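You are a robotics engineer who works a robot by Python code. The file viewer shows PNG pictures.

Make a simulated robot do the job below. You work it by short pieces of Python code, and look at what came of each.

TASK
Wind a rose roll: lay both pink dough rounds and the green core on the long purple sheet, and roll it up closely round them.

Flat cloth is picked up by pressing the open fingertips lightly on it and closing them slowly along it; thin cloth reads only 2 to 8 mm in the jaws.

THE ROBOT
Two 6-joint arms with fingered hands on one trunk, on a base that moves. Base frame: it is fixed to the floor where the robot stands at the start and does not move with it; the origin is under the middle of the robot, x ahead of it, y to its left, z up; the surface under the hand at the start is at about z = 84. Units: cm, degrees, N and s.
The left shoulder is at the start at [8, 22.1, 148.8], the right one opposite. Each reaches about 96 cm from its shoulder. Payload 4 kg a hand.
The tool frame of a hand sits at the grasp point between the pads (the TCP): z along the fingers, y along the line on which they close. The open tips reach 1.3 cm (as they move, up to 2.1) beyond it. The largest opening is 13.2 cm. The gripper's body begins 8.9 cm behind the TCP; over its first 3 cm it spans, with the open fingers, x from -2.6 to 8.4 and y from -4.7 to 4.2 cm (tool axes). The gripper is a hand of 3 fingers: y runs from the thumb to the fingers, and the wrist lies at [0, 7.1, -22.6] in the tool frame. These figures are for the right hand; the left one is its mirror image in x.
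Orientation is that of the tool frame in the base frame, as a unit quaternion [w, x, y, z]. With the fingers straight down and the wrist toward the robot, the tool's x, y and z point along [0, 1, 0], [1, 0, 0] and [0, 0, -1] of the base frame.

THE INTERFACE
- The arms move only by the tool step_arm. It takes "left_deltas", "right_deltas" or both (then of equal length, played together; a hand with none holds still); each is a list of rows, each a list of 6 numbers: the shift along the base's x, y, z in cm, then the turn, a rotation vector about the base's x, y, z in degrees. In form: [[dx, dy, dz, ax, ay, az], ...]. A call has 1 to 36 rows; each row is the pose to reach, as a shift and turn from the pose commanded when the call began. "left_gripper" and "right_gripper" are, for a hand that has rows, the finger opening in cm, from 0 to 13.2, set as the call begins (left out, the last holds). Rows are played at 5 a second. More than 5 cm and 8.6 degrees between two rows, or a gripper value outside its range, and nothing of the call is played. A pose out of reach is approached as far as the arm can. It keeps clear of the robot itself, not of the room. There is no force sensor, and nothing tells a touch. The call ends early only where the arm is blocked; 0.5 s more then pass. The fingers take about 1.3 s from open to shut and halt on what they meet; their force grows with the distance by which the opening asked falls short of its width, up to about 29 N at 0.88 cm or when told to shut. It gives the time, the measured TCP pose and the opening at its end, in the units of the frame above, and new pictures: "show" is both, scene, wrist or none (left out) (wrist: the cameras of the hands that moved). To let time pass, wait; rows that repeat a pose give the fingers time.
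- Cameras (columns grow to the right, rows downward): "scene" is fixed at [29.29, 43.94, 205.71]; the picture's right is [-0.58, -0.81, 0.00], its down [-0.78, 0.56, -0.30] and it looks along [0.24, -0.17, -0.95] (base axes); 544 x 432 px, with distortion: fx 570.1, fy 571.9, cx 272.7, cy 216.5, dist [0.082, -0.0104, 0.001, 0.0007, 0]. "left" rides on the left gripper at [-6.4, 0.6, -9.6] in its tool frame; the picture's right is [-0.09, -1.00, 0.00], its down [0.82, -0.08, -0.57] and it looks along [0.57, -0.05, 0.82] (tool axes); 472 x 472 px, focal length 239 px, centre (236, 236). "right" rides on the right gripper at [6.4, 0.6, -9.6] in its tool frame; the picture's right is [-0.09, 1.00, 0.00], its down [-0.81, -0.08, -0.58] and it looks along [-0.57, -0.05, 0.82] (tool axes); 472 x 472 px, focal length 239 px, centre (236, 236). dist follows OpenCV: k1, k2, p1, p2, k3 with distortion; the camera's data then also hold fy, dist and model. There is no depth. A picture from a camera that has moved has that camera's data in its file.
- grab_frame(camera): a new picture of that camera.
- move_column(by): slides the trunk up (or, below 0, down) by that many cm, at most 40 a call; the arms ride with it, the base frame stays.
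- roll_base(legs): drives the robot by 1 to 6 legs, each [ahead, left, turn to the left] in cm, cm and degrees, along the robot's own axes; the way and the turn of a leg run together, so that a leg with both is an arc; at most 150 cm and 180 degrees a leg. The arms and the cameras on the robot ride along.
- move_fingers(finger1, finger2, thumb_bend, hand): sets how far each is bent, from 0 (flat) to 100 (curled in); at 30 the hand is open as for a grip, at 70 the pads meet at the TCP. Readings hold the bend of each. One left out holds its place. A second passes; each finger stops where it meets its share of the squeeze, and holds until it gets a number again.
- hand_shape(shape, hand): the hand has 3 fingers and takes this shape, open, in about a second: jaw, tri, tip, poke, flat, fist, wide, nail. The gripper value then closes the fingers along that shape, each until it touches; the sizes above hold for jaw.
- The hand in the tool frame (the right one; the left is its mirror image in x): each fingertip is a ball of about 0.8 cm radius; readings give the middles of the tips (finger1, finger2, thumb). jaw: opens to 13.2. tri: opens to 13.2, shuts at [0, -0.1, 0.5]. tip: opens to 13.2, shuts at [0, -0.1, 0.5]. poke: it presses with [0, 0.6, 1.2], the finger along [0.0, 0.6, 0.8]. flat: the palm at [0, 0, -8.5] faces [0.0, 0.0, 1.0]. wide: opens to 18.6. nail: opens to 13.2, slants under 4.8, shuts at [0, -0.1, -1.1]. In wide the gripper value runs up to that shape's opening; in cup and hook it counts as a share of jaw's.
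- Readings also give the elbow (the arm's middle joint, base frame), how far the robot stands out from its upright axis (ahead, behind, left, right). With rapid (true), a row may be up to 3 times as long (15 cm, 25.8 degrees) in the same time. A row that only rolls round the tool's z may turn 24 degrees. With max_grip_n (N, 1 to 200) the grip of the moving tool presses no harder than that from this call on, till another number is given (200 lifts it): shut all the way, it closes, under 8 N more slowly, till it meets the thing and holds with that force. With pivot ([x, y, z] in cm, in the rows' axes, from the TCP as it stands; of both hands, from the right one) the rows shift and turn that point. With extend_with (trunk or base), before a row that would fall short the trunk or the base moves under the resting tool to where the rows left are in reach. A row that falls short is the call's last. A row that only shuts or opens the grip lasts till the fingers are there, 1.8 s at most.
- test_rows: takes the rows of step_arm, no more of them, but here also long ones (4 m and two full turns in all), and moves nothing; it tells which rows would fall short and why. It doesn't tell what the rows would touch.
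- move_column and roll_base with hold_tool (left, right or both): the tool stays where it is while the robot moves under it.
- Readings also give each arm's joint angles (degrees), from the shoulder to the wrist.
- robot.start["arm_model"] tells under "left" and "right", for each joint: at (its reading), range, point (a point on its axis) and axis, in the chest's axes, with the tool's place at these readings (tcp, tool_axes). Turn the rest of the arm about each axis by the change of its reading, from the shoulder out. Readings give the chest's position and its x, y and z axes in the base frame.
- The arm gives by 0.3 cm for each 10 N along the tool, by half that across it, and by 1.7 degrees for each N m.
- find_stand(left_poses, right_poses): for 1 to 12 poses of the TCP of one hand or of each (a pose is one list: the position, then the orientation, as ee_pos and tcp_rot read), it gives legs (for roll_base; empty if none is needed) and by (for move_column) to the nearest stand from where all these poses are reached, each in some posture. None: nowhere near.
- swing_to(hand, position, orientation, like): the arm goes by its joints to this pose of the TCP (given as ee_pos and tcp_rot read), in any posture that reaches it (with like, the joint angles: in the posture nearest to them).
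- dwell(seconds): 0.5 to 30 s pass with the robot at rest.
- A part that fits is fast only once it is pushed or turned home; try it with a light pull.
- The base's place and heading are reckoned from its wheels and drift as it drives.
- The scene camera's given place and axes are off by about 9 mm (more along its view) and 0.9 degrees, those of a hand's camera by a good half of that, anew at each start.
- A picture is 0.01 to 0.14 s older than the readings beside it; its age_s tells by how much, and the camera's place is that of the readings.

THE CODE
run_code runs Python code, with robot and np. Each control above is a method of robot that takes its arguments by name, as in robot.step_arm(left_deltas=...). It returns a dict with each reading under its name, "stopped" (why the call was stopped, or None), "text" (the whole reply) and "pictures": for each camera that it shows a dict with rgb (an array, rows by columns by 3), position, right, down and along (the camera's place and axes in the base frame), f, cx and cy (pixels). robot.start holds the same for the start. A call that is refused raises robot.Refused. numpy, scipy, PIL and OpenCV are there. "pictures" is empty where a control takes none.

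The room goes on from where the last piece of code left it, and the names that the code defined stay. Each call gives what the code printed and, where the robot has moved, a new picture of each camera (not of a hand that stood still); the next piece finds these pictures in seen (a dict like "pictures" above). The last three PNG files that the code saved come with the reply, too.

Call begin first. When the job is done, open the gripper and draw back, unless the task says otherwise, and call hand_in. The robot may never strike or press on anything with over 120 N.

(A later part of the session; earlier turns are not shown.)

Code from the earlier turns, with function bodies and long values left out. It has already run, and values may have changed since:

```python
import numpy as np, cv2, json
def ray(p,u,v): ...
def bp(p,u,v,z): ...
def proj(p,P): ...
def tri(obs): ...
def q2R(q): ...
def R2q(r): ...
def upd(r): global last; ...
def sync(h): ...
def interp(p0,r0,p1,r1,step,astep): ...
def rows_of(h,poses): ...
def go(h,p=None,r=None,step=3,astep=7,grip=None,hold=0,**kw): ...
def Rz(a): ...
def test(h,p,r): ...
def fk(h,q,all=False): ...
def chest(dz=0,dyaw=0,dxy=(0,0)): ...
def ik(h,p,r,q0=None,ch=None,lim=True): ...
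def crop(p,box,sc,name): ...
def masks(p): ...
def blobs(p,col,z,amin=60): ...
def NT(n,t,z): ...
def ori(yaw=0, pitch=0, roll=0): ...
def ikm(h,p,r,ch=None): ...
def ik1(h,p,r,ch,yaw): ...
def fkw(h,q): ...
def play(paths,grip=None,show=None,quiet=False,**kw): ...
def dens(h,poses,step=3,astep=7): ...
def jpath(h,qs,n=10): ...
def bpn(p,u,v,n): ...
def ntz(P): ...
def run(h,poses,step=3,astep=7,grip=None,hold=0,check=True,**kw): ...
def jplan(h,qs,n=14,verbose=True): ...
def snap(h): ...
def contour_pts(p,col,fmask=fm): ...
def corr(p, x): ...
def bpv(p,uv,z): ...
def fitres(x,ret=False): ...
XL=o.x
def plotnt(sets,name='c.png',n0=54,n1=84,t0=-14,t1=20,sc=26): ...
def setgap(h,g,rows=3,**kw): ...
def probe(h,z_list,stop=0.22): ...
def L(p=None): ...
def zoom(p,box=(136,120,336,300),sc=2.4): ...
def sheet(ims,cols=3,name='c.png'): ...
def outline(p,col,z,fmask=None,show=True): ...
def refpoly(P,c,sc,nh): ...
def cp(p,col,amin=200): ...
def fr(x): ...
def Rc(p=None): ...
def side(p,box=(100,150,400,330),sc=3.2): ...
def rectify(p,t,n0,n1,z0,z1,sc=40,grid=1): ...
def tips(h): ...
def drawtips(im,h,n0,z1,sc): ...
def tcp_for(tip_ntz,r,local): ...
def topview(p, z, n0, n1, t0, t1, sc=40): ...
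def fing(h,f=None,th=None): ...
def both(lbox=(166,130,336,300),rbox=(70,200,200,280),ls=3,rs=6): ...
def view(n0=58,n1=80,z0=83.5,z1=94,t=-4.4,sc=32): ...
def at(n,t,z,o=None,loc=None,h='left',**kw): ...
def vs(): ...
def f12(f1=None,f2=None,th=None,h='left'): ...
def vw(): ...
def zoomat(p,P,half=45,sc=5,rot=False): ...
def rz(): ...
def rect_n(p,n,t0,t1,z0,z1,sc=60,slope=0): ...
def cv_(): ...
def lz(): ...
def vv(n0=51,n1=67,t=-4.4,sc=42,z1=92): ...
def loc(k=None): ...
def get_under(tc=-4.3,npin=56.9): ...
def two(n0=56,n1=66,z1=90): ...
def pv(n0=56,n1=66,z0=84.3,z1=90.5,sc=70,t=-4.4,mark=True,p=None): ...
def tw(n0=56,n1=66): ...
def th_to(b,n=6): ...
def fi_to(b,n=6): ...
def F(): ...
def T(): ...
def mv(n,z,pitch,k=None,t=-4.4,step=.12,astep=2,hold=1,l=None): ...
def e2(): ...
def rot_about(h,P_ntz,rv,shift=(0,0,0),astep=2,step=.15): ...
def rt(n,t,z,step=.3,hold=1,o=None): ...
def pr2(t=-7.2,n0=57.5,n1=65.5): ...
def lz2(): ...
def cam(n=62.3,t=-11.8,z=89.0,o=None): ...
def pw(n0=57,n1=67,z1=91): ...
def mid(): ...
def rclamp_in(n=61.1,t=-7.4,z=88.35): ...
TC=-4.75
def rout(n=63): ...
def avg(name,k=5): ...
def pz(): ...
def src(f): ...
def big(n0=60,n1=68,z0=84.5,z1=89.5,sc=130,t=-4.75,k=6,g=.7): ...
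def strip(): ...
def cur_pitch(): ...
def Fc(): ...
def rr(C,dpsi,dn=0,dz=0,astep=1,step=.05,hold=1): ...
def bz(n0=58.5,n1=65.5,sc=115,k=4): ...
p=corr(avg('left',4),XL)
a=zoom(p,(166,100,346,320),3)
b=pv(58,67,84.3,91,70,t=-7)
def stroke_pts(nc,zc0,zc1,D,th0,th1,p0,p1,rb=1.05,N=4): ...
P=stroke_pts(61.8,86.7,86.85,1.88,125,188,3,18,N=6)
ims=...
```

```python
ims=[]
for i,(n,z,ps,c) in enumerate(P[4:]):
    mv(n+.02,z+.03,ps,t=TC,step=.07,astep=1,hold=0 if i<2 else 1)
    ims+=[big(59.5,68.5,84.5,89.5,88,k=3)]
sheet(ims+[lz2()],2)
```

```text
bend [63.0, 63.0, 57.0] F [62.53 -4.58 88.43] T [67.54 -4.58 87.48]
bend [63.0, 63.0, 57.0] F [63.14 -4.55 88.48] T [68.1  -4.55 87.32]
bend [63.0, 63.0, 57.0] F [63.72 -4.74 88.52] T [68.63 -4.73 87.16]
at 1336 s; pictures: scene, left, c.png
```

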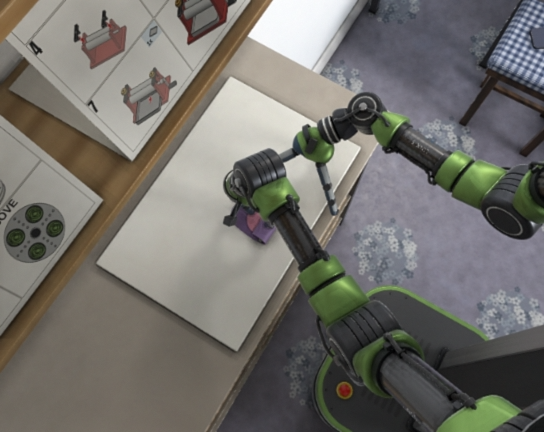

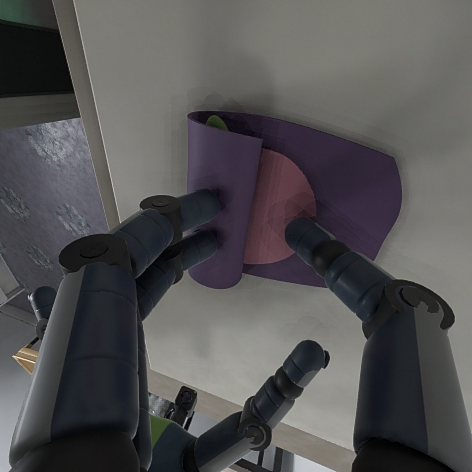

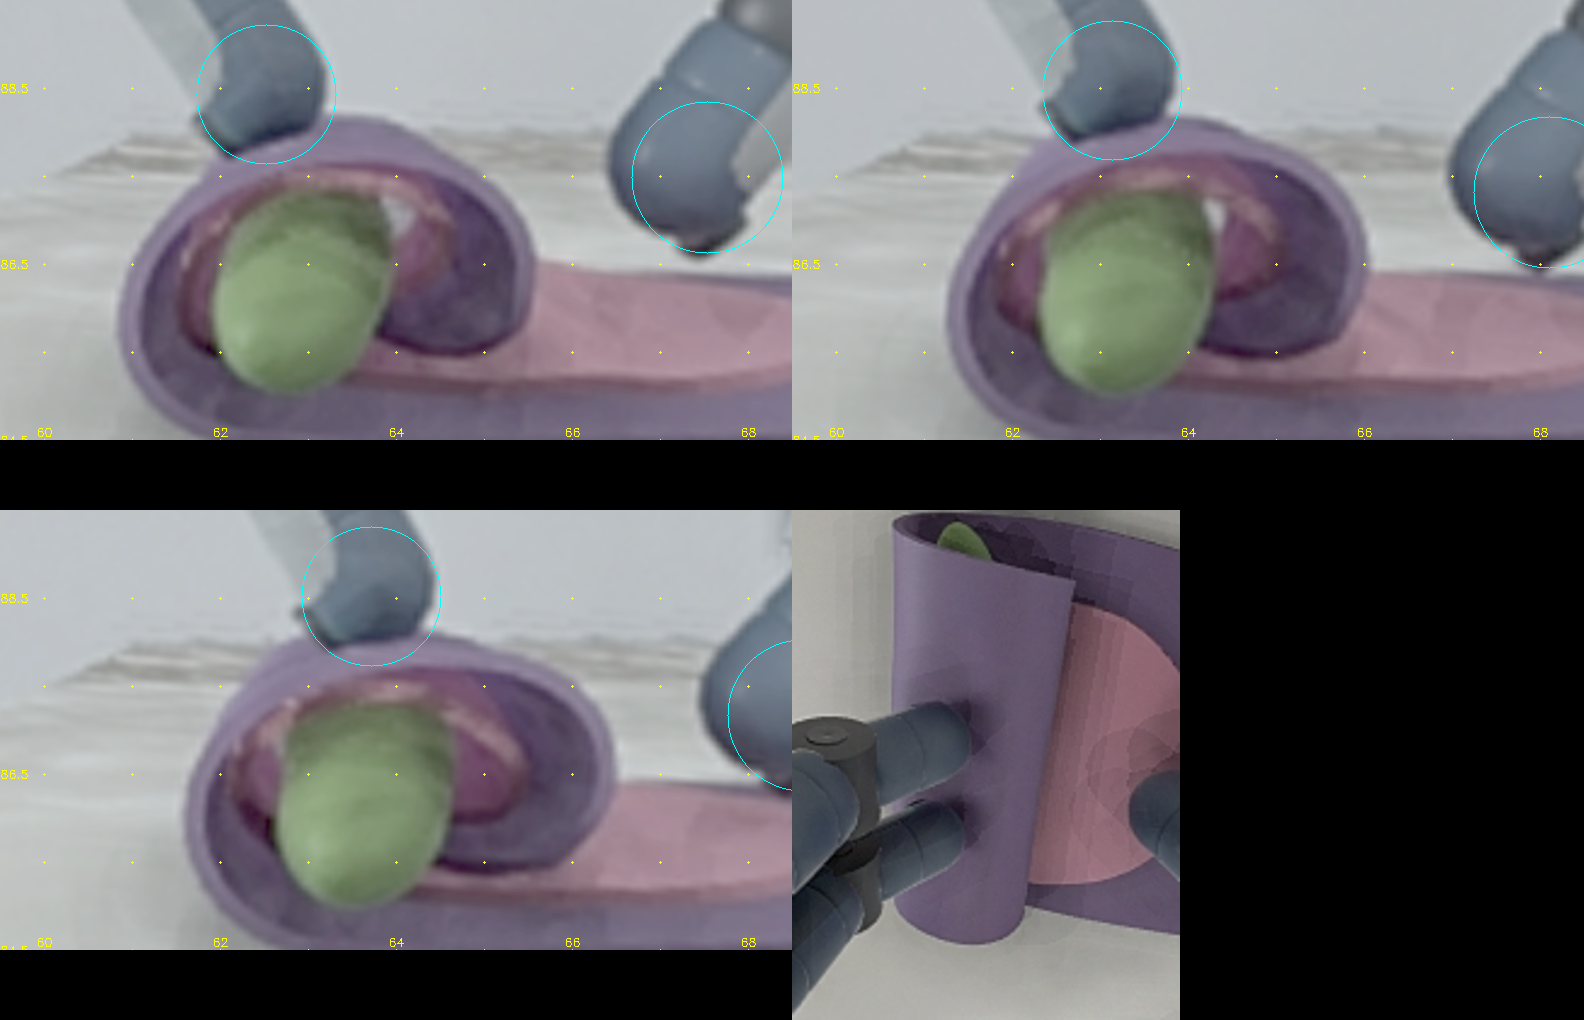

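```python
def regrip(nc,zc,D,zcl,th0=125,p0=3,tcl=-7.85,view=None):
    rclamp_in(nc,tcl,zcl)
    f=Fc(); mv(f[0],f[2]+1.0,cur_pitch(),t=TC,step=.15,hold=0)
    n0,z0=nc-D*np.sin(np.radians(th0)),zc-D*np.cos(np.radians(th0))
    mv(n0-.7,f[2]+1.2,p0,t=TC,step=.35,hold=0)
    mv(n0-.7,z0+.65,p0,t=TC,step=.2,hold=0)
    mv(n0,z0+.15,p0,t=TC,step=.08,hold=1)
    rout(nc+1.5 if view is None else view)
regrip(63.4,86.7,1.88,88.5)
sheet([big(59.5,68.5,84.5,89.5,88,k=3),lz2()],2)
```

```text
right thumb [63.36 -8.8  89.98] f2 [52.24 -9.56 91.92]
right thumb [63.35 -7.9  89.24] f2 [52.23 -8.66 91.18]
right thumb [63.4  -7.93 88.48] f2 [52.28 -8.69 90.42]
bend [63.0, 63.0, 57.0] F [63.87 -4.52 89.5 ] T [68.79 -4.52 88.16]
bend [63.0, 63.0, 57.0] F [61.12 -4.57 89.78] T [66.21 -4.57 89.72]
bend [63.0, 63.0, 57.0] F [61.07 -4.6  88.21] T [66.17 -4.61 88.15]
bend [63.0, 63.0, 57.0] F [61.83 -4.7  87.74] T [66.93 -4.7  87.68]
right thumb [63.64 -8.53 89.51] f2 [52.52 -9.29 91.45]
right thumb [ 64.06 -12.57  89.81] f2 [ 52.94 -13.33  91.75]
cam [ 64.53 -21.98  88.74] [ 54.59 -13.66  88.65  54.63 -12.56  90.72  72.82 -11.73  88.94]
at 1359 s; pictures: scene, right, left, c.png
```

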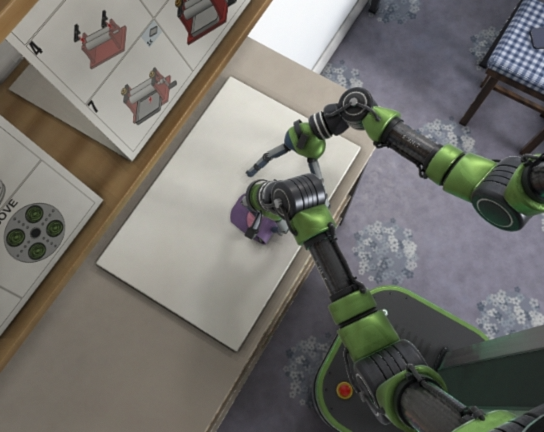

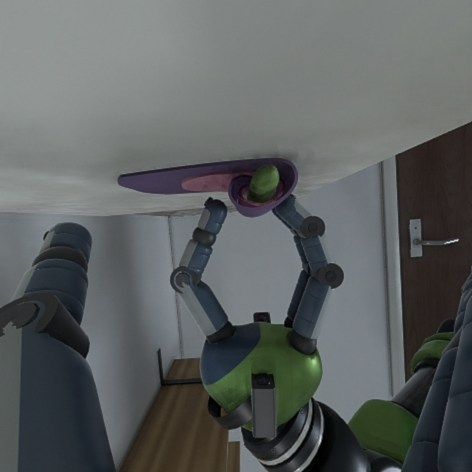

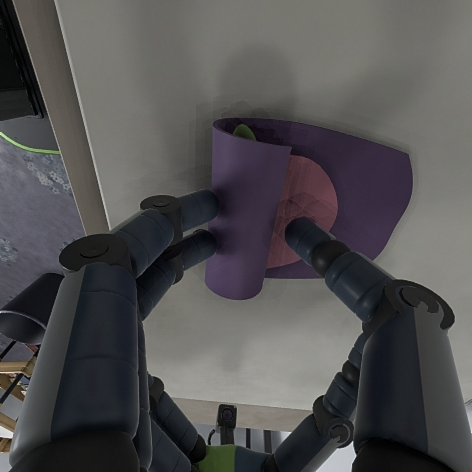

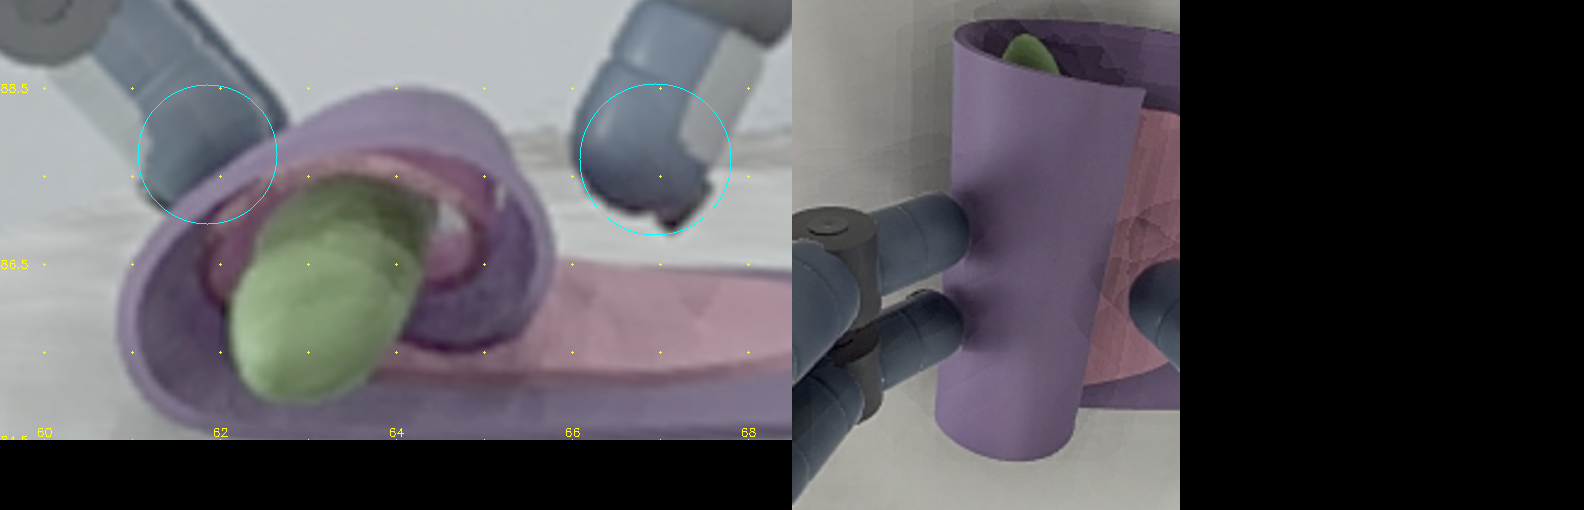

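```python
def do_stroke(nc,zc0,zc1,D,th0=125,th1=188,p0=3,p1=18,rb=1.08,N=6,shots=(2,4,6),dz=.08,w=None):
    P=stroke_pts(nc,zc0,zc1,D,th0,th1,p0,p1,rb=rb,N=N); ims=[]
    n0=nc-3.5 if w is None else w
    for i,(n,z,ps,c) in enumerate(P):
        if i==0: continue
        mv(n+.02,z+dz,ps,t=TC,step=.07,astep=1,hold=1 if i in shots else 0)
        if i in shots: ims.append(big(n0,n0+9,84.3,89.8,88,k=3))
    print('centre should be at',round(P[-1][3],2)); return ims
ims=do_stroke(63.45,86.72,86.8,1.88)
sheet(ims+[lz2()],2)
```

```text
bend [63.0, 63.0, 57.0] F [62.5  -4.74 88.02] T [67.59 -4.75 87.73]
bend [63.0, 63.0, 57.0] F [62.83 -4.54 88.14] T [67.9  -4.53 87.62]
bend [63.0, 63.0, 57.0] F [63.63 -4.55 88.57] T [68.67 -4.55 87.86]
bend [63.0, 63.0, 57.0] F [64.29 -4.5  88.4 ] T [69.3  -4.51 87.47]
bend [63.0, 63.0, 57.0] F [64.88 -4.5  88.51] T [69.84 -4.51 87.34]
bend [63.0, 63.0, 57.0] F [65.48 -4.62 88.58] T [70.4  -4.62 87.22]
centre should be at 65.31
at 1373 s; pictures: scene, left, c.png
```

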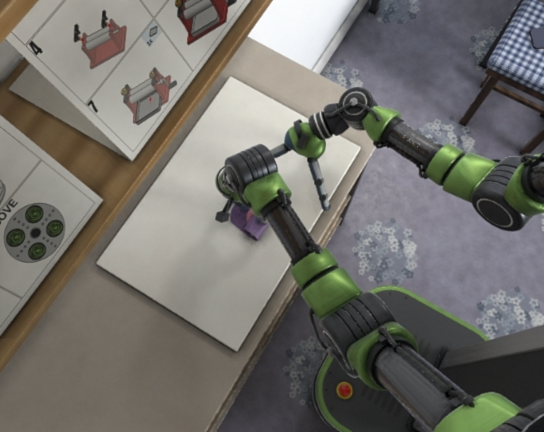

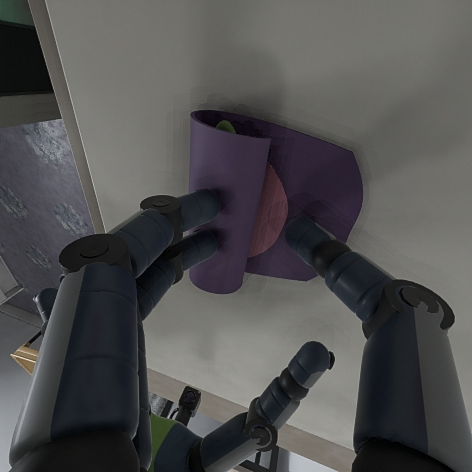

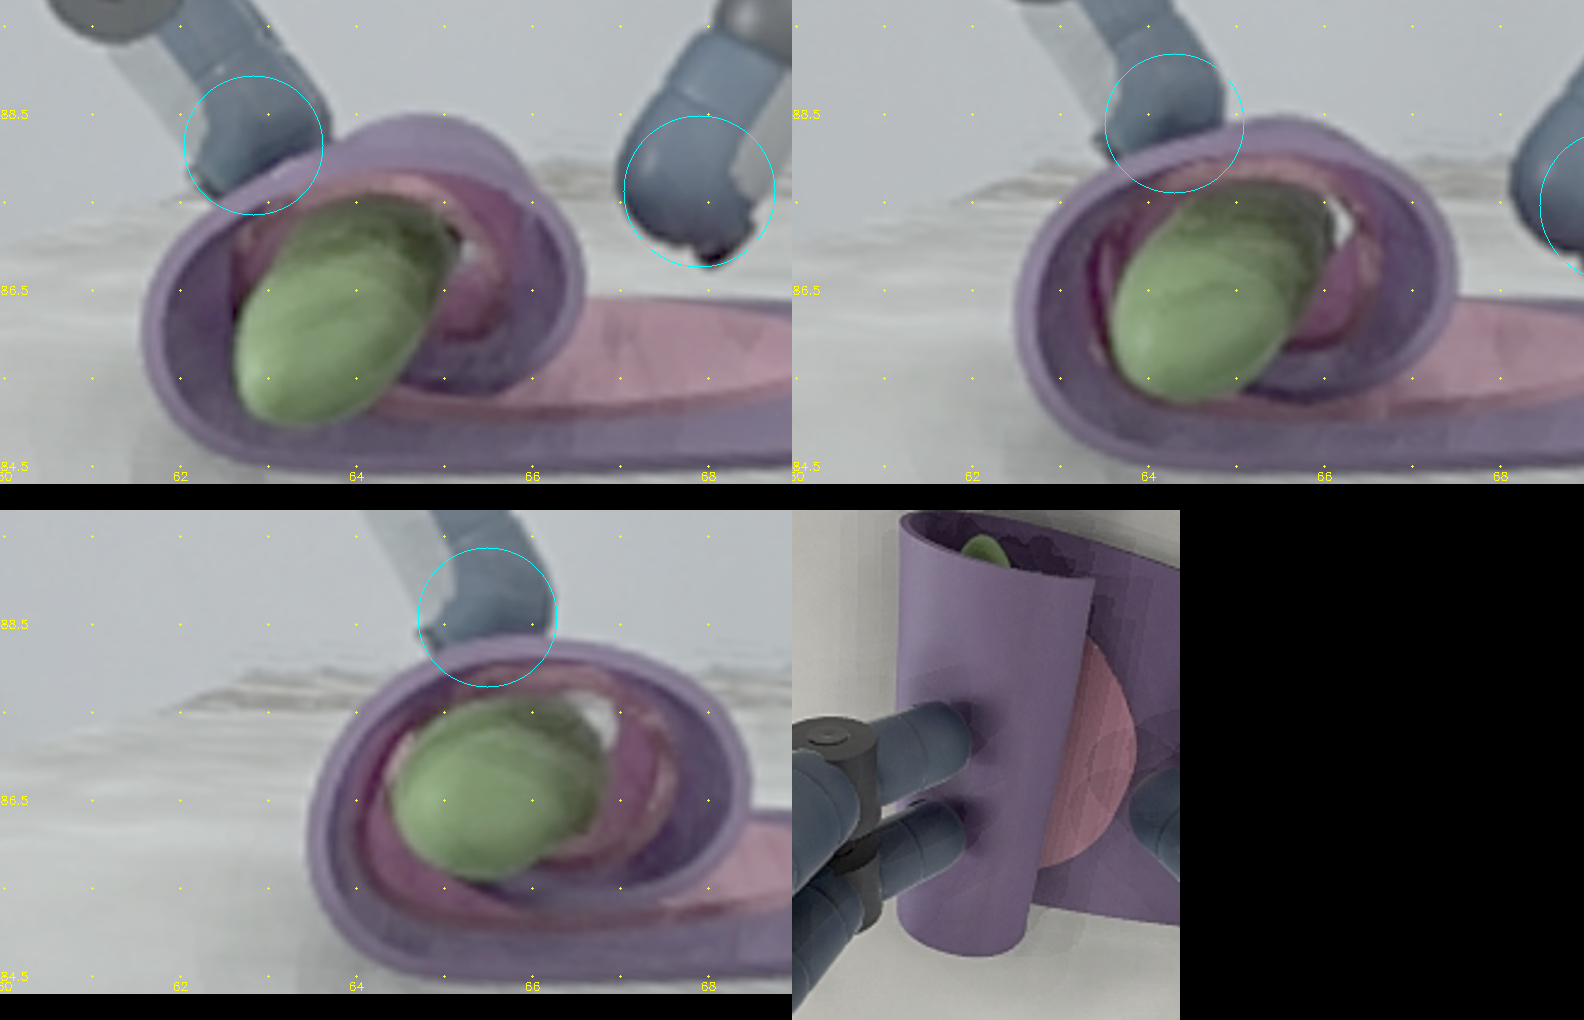

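```python
regrip(65.45,86.78,1.92,88.75)
a=big(62,71,84.3,89.8,88,k=3)
sheet([a,lz2()],2)
```

```text
right thumb [65.54 -8.89 90.04] f2 [54.28 -9.65 91.95]
right thumb [65.56 -7.79 89.36] f2 [54.29 -8.56 91.26]
right thumb [65.49 -7.86 88.7 ] f2 [54.35 -8.57 90.73]
bend [63.0, 63.0, 57.0] F [65.56 -4.51 89.48] T [70.48 -4.51 88.14]
bend [63.0, 63.0, 57.0] F [63.18 -4.4  89.82] T [68.27 -4.4  89.78]
bend [63.0, 63.0, 57.0] F [63.14 -4.6  88.54] T [68.23 -4.6  88.5 ]
bend [63.0, 63.0, 57.0] F [63.89 -4.64 87.9 ] T [68.99 -4.64 87.85]
right thumb [65.69 -8.44 89.7 ] f2 [54.55 -9.17 91.72]
right thumb [ 65.99 -12.57  89.88] f2 [ 54.85 -13.3   91.9 ]
cam [ 66.49 -21.89  88.74] [ 56.52 -13.59  88.59  56.55 -12.49  90.66  74.87 -11.67  88.87]
at 1397 s; pictures: scene, right, left, c.png
```

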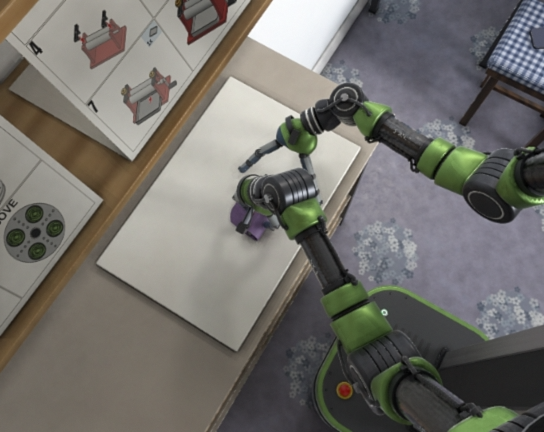

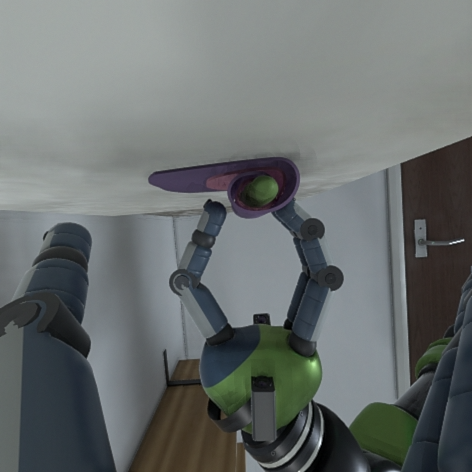

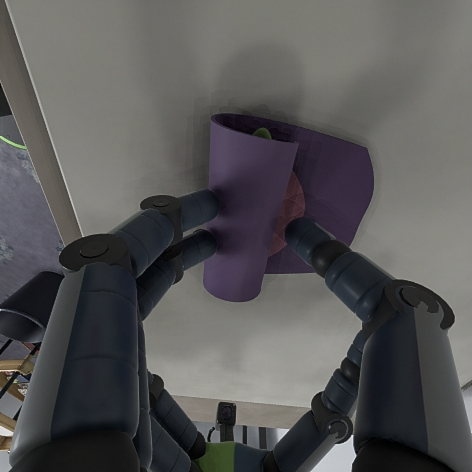

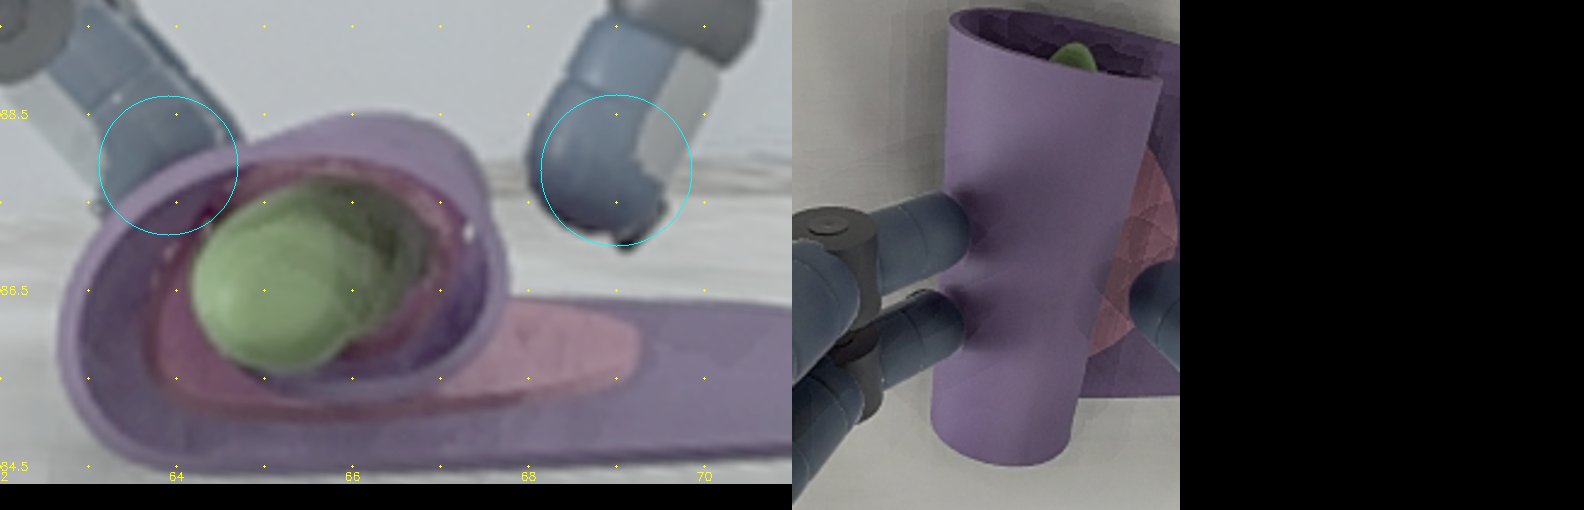

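```python
ims=do_stroke(65.72,86.8,86.88,2.08,th0=122,rb=1.25,w=62.8)
sheet(ims+[lz2()],2)
```

```text
bend [63.0, 63.0, 57.0] F [64.53 -4.6  88.01] T [69.62 -4.59 87.72]
bend [63.0, 63.0, 57.0] F [65.29 -4.59 88.34] T [70.36 -4.6  87.83]
bend [63.0, 63.0, 57.0] F [65.84 -4.68 88.52] T [70.88 -4.67 87.83]
bend [63.0, 63.0, 57.0] F [66.64 -4.45 88.83] T [71.65 -4.45 87.9 ]
bend [63.0, 63.0, 57.0] F [67.35 -4.59 88.87] T [72.31 -4.59 87.7 ]
bend [62.0, 63.0, 57.0] F [68.06 -4.57 88.82] T [72.96 -4.57 87.41]
centre should be at 67.86
at 1412 s; pictures: scene, left, c.png
```

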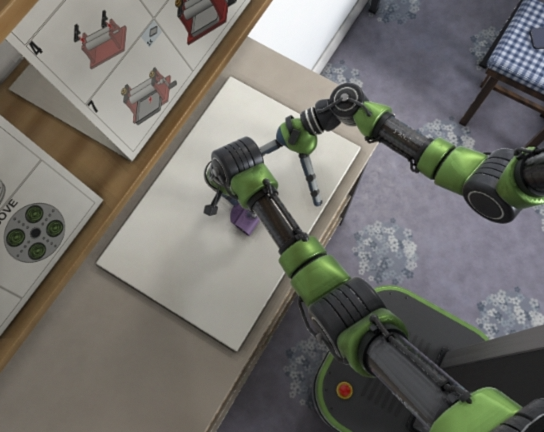

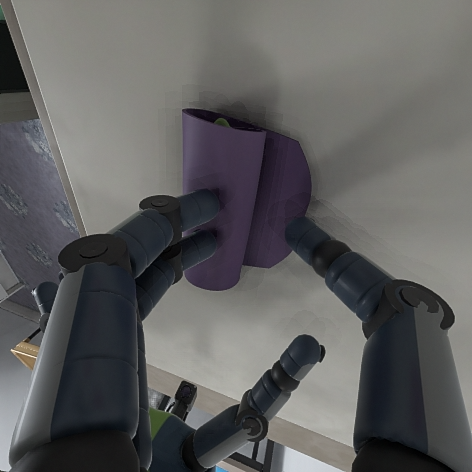

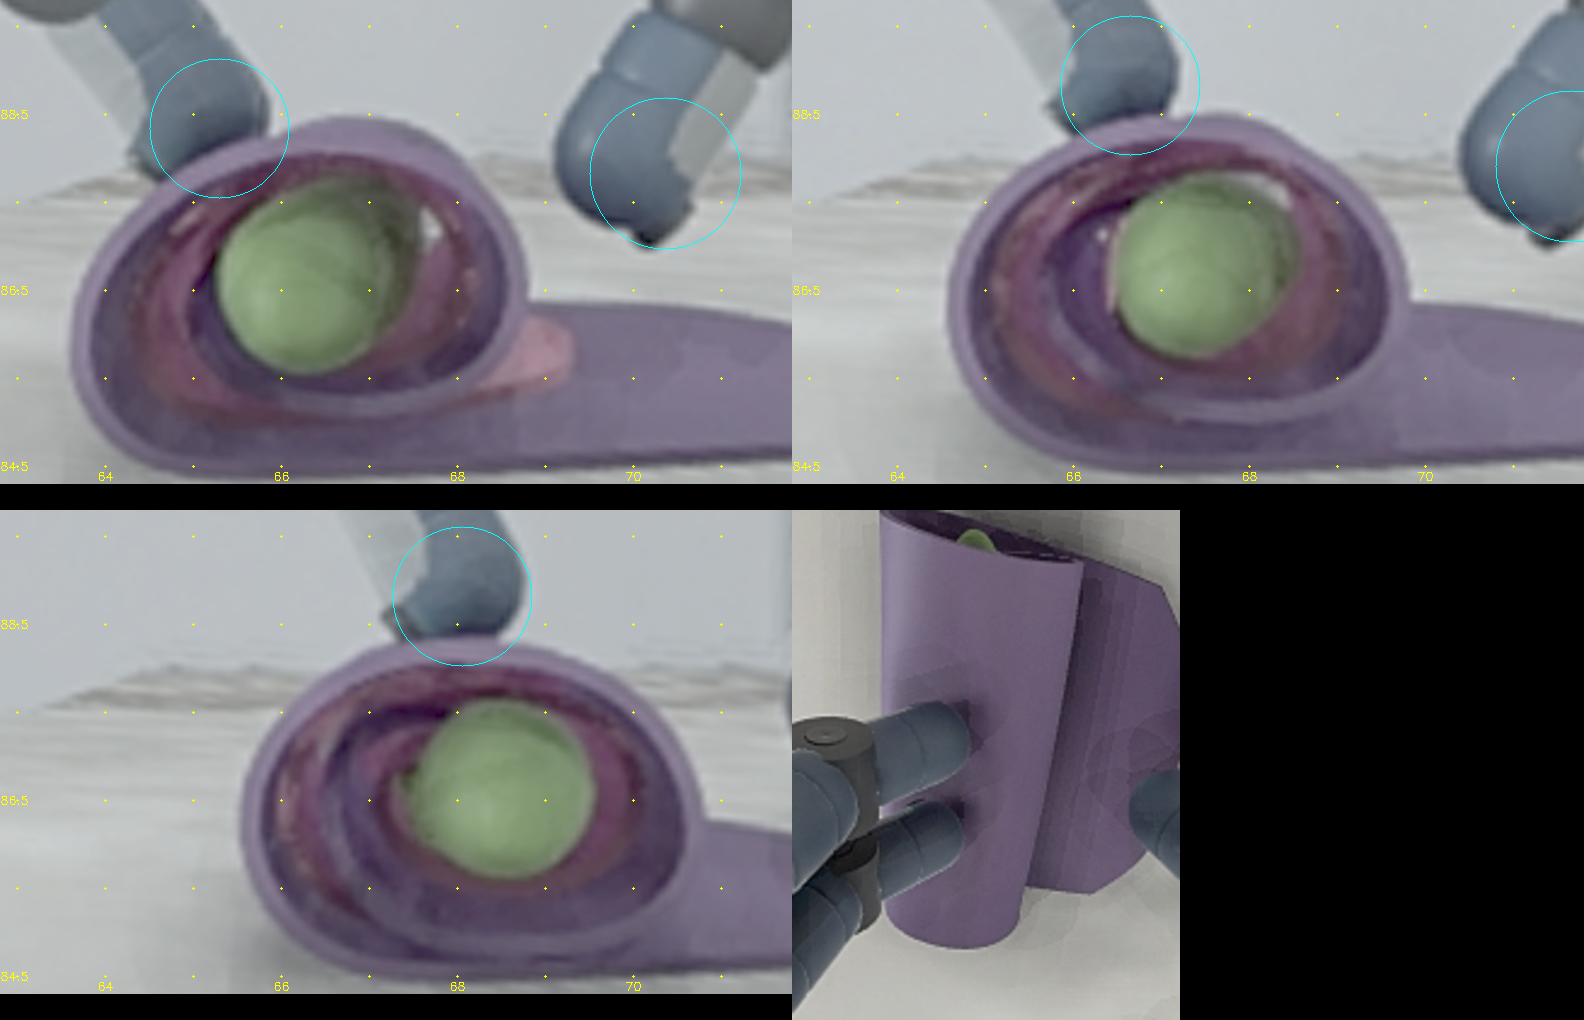

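```python
regrip(67.85,86.8,2.12,88.85,th0=124)
a=big(64,73,84.3,89.8,88,k=3)
sheet([a,lz2()],2)
```

```text
right thumb [67.9  -8.81 89.8 ] f2 [56.77 -9.54 91.78]
right thumb [68.05 -7.89 89.31] f2 [56.92 -8.61 91.29]
right thumb [68.04 -7.85 88.94] f2 [56.91 -8.58 90.92]
bend [63.0, 63.0, 57.0] F [68.15 -4.54 89.8 ] T [73.05 -4.54 88.41]
bend [63.0, 63.0, 57.0] F [65.23 -4.71 90.04] T [70.33 -4.71 89.99]
bend [63.0, 63.0, 57.0] F [65.42 -4.47 88.54] T [70.51 -4.48 88.49]
bend [63.0, 63.0, 57.0] F [65.98 -4.62 87.92] T [71.07 -4.62 87.87]
right thumb [67.98 -8.28 90.03] f2 [56.85 -9.01 92.03]
right thumb [ 68.29 -12.39  90.25] f2 [ 57.16 -13.11  92.23]
cam [ 69.04 -21.94  88.81] [ 59.17 -13.48  88.68  59.2  -12.36  90.75  77.58 -11.57  88.95]
at 1436 s; pictures: scene, right, left, c.png
```

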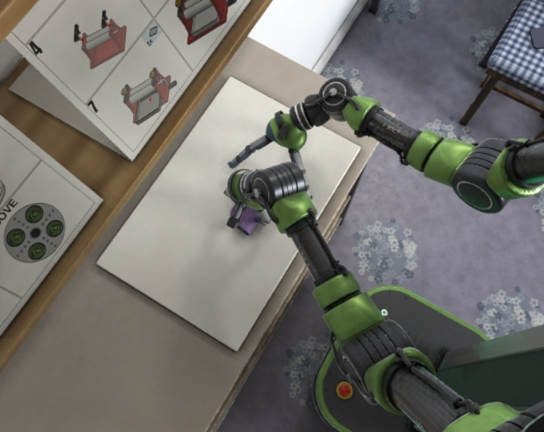

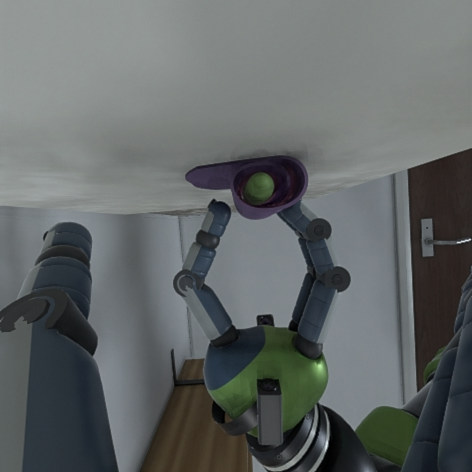

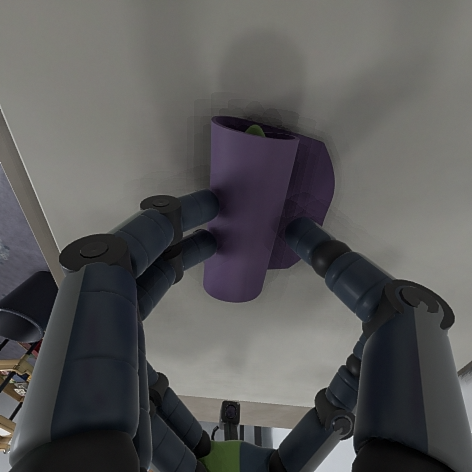

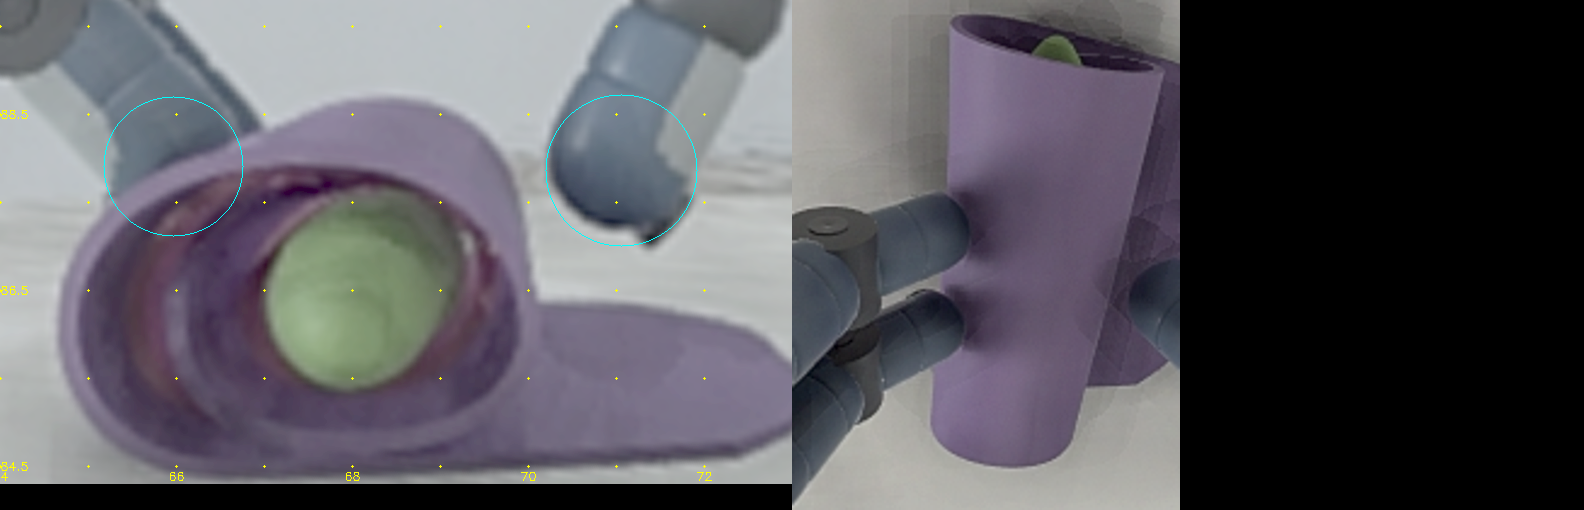

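```python
ims=do_stroke(67.85,86.82,86.82,2.14,th0=124,rb=1.33,w=65)
sheet(ims+[lz2()],2)
```

```text
bend [63.0, 63.0, 57.0] F [66.69 -4.75 88.24] T [71.77 -4.75 87.95]
bend [63.0, 63.0, 57.0] F [67.28 -4.75 88.4 ] T [72.35 -4.74 87.89]
bend [63.0, 63.0, 57.0] F [68.04 -4.68 88.74] T [73.08 -4.68 88.02]
bend [63.0, 63.0, 57.0] F [68.74 -4.57 88.86] T [73.75 -4.56 87.93]
bend [63.0, 63.0, 57.0] F [69.59 -4.57 88.84] T [74.55 -4.56 87.67]
bend [63.0, 63.0, 57.0] F [70.31 -4.56 88.81] T [75.21 -4.55 87.4 ]
centre should be at 70.01
at 1451 s; pictures: scene, left, c.png
```

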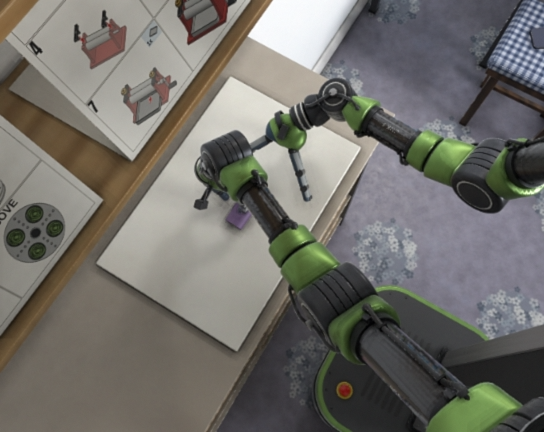

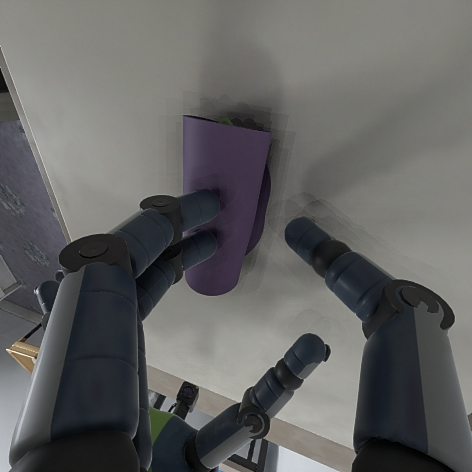

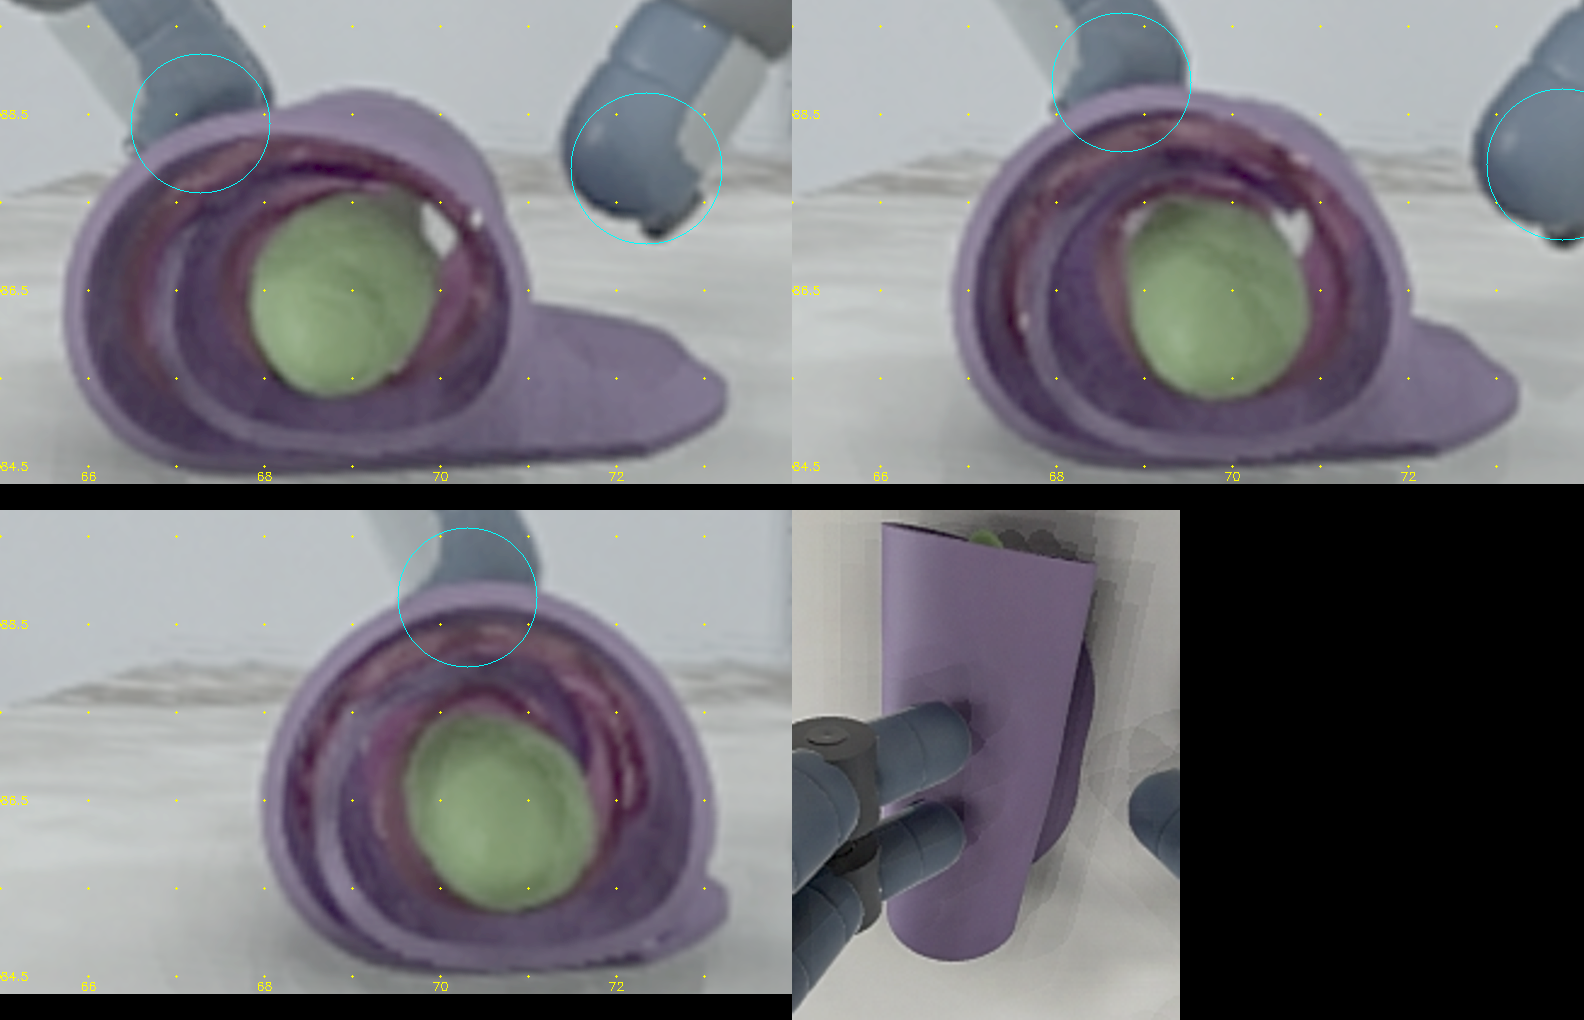

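```python
regrip(70.15,86.85,2.22,89.0,th0=124,view=72)
a=big(66.5,75.5,84.3,89.8,88,k=3)
sheet([a,lz2()],2)
```

```text
right thumb [70.26 -8.7  89.71] f2 [59.03 -9.64 91.79]
right thumb [70.35 -7.87 89.12] f2 [59.13 -8.81 91.2 ]
right thumb [70.1  -7.74 89.11] f2 [59.02 -8.64 91.16]
bend [63.0, 63.0, 57.0] F [70.32 -4.57 89.71] T [75.22 -4.56 88.32]
bend [63.0, 63.0, 57.0] F [67.5  -4.63 90.1 ] T [72.59 -4.62 90.06]
bend [63.0, 63.0, 57.0] F [67.54 -4.56 88.52] T [72.63 -4.55 88.48]
bend [63.0, 63.0, 57.0] F [68.2  -4.38 88.1 ] T [73.29 -4.38 88.06]
right thumb [70.22 -8.29 90.09] f2 [59.1  -9.13 92.13]
right thumb [ 70.76 -12.46  90.3 ] f2 [ 59.63 -13.31  92.35]
cam [ 71.48 -22.16  88.68] [ 61.62 -13.62  88.66  61.66 -12.52  90.73  80.03 -11.69  88.95]
at 1473 s; pictures: scene, right, left, c.png
```

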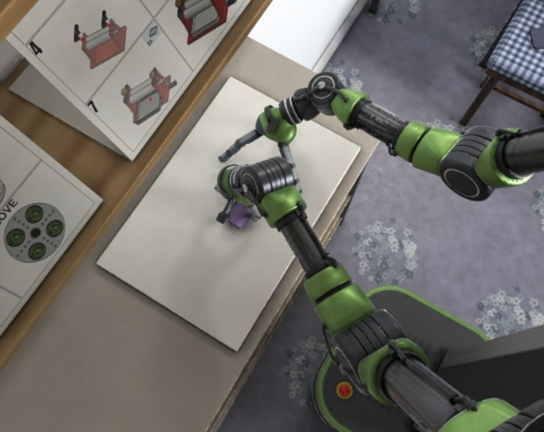

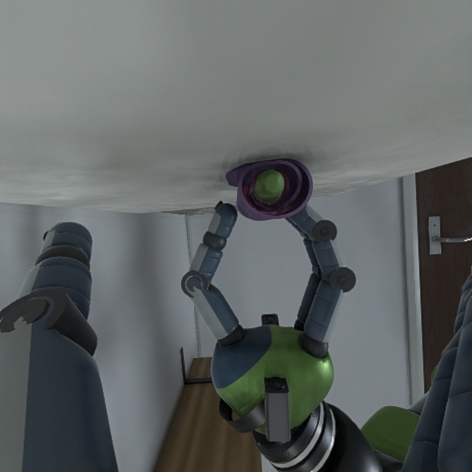

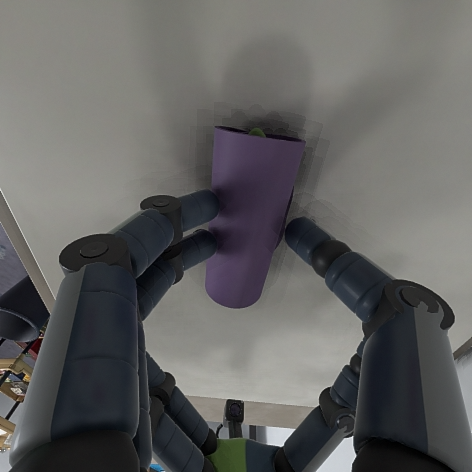

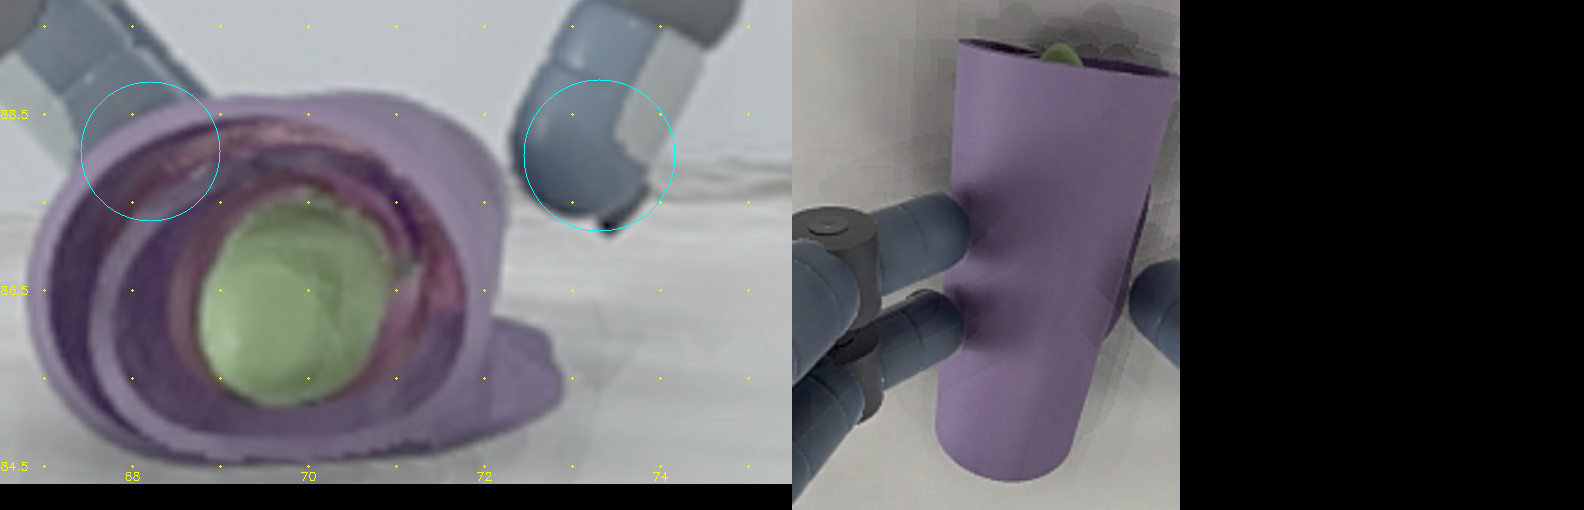

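```python
ims=do_stroke(70.15,86.85,86.85,2.22,th0=124,th1=170,p0=3,p1=13,rb=1.42,N=4,shots=(2,4),w=67)
sheet(ims+[lz2()],2)
```

```text
bend [63.0, 63.0, 57.0] F [68.87 -4.6  88.4 ] T [73.95 -4.6  88.11]
bend [63.0, 63.0, 57.0] F [69.79 -4.59 88.54] T [74.86 -4.6  88.03]
bend [63.0, 63.0, 57.0] F [70.4  -4.48 88.73] T [75.44 -4.47 88.01]
bend [63.0, 63.0, 57.0] F [71.32 -4.67 88.76] T [76.32 -4.67 87.8 ]
centre should be at 71.79
at 1485 s; pictures: scene, left, c.png
```

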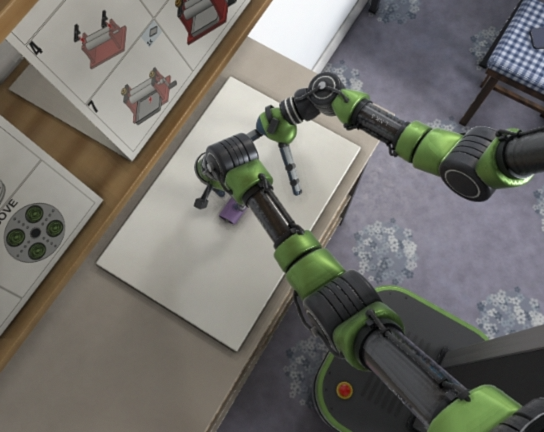

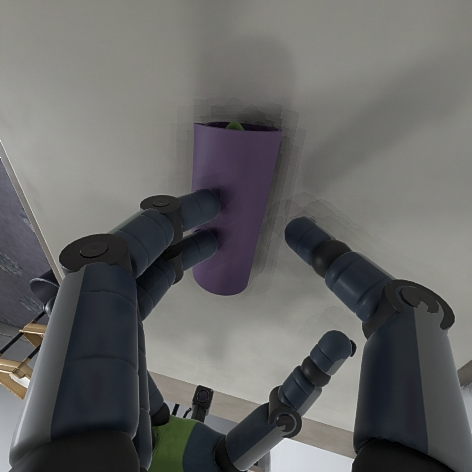

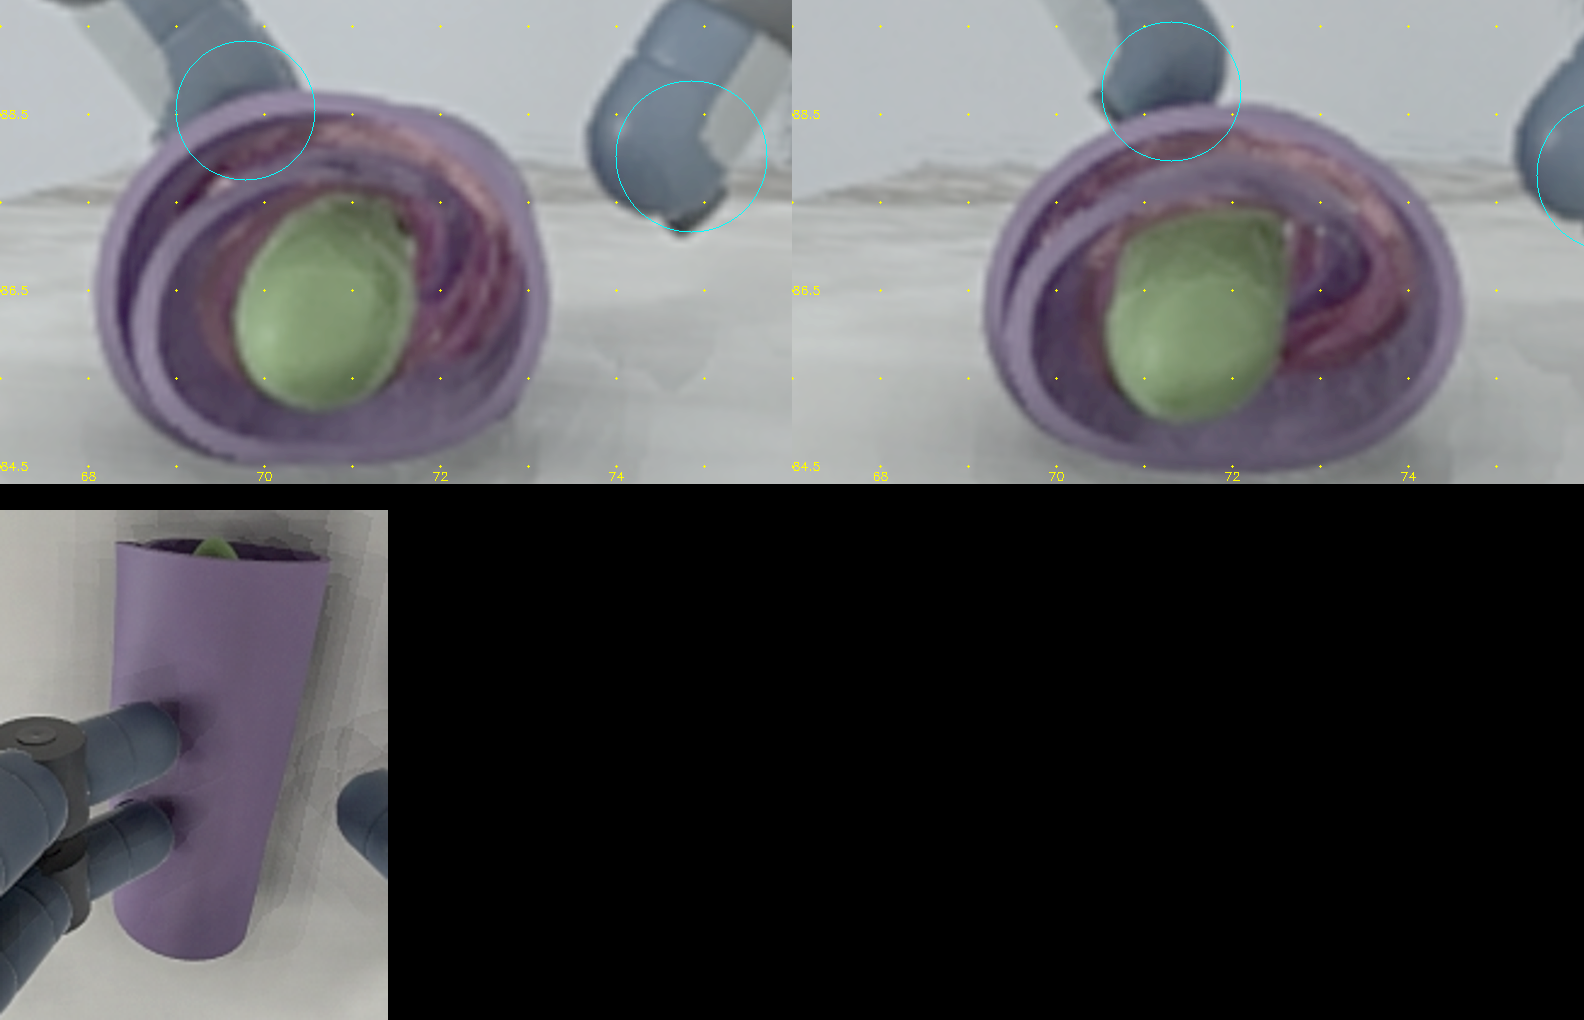

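```python
ims=[]
f=Fc(); print(f,F())
for dn,dz in [(-.05,.3),(-.15,.6),(-.3,.9),(-.55,1.25)]:
    mv(f[0]+dn,f[2]+dz,13,t=TC,step=.04,hold=3)
    ims.append(big(67,76,84.3,90.3,88,k=3))
sheet(ims,2)
```

```text
[71.43 -4.75 89.12] [71.32 -4.67 88.76]
bend [63.0, 63.0, 57.0] F [71.32 -4.65 89.28] T [76.32 -4.65 88.33]
bend [63.0, 63.0, 57.0] F [71.2  -4.51 89.52] T [76.21 -4.5  88.57]
bend [63.0, 63.0, 57.0] F [71.12 -4.45 89.94] T [76.13 -4.45 88.99]
bend [63.0, 63.0, 57.0] F [70.81 -4.68 90.06] T [75.81 -4.67 89.11]
at 1495 s; pictures: scene, left, c.png
```

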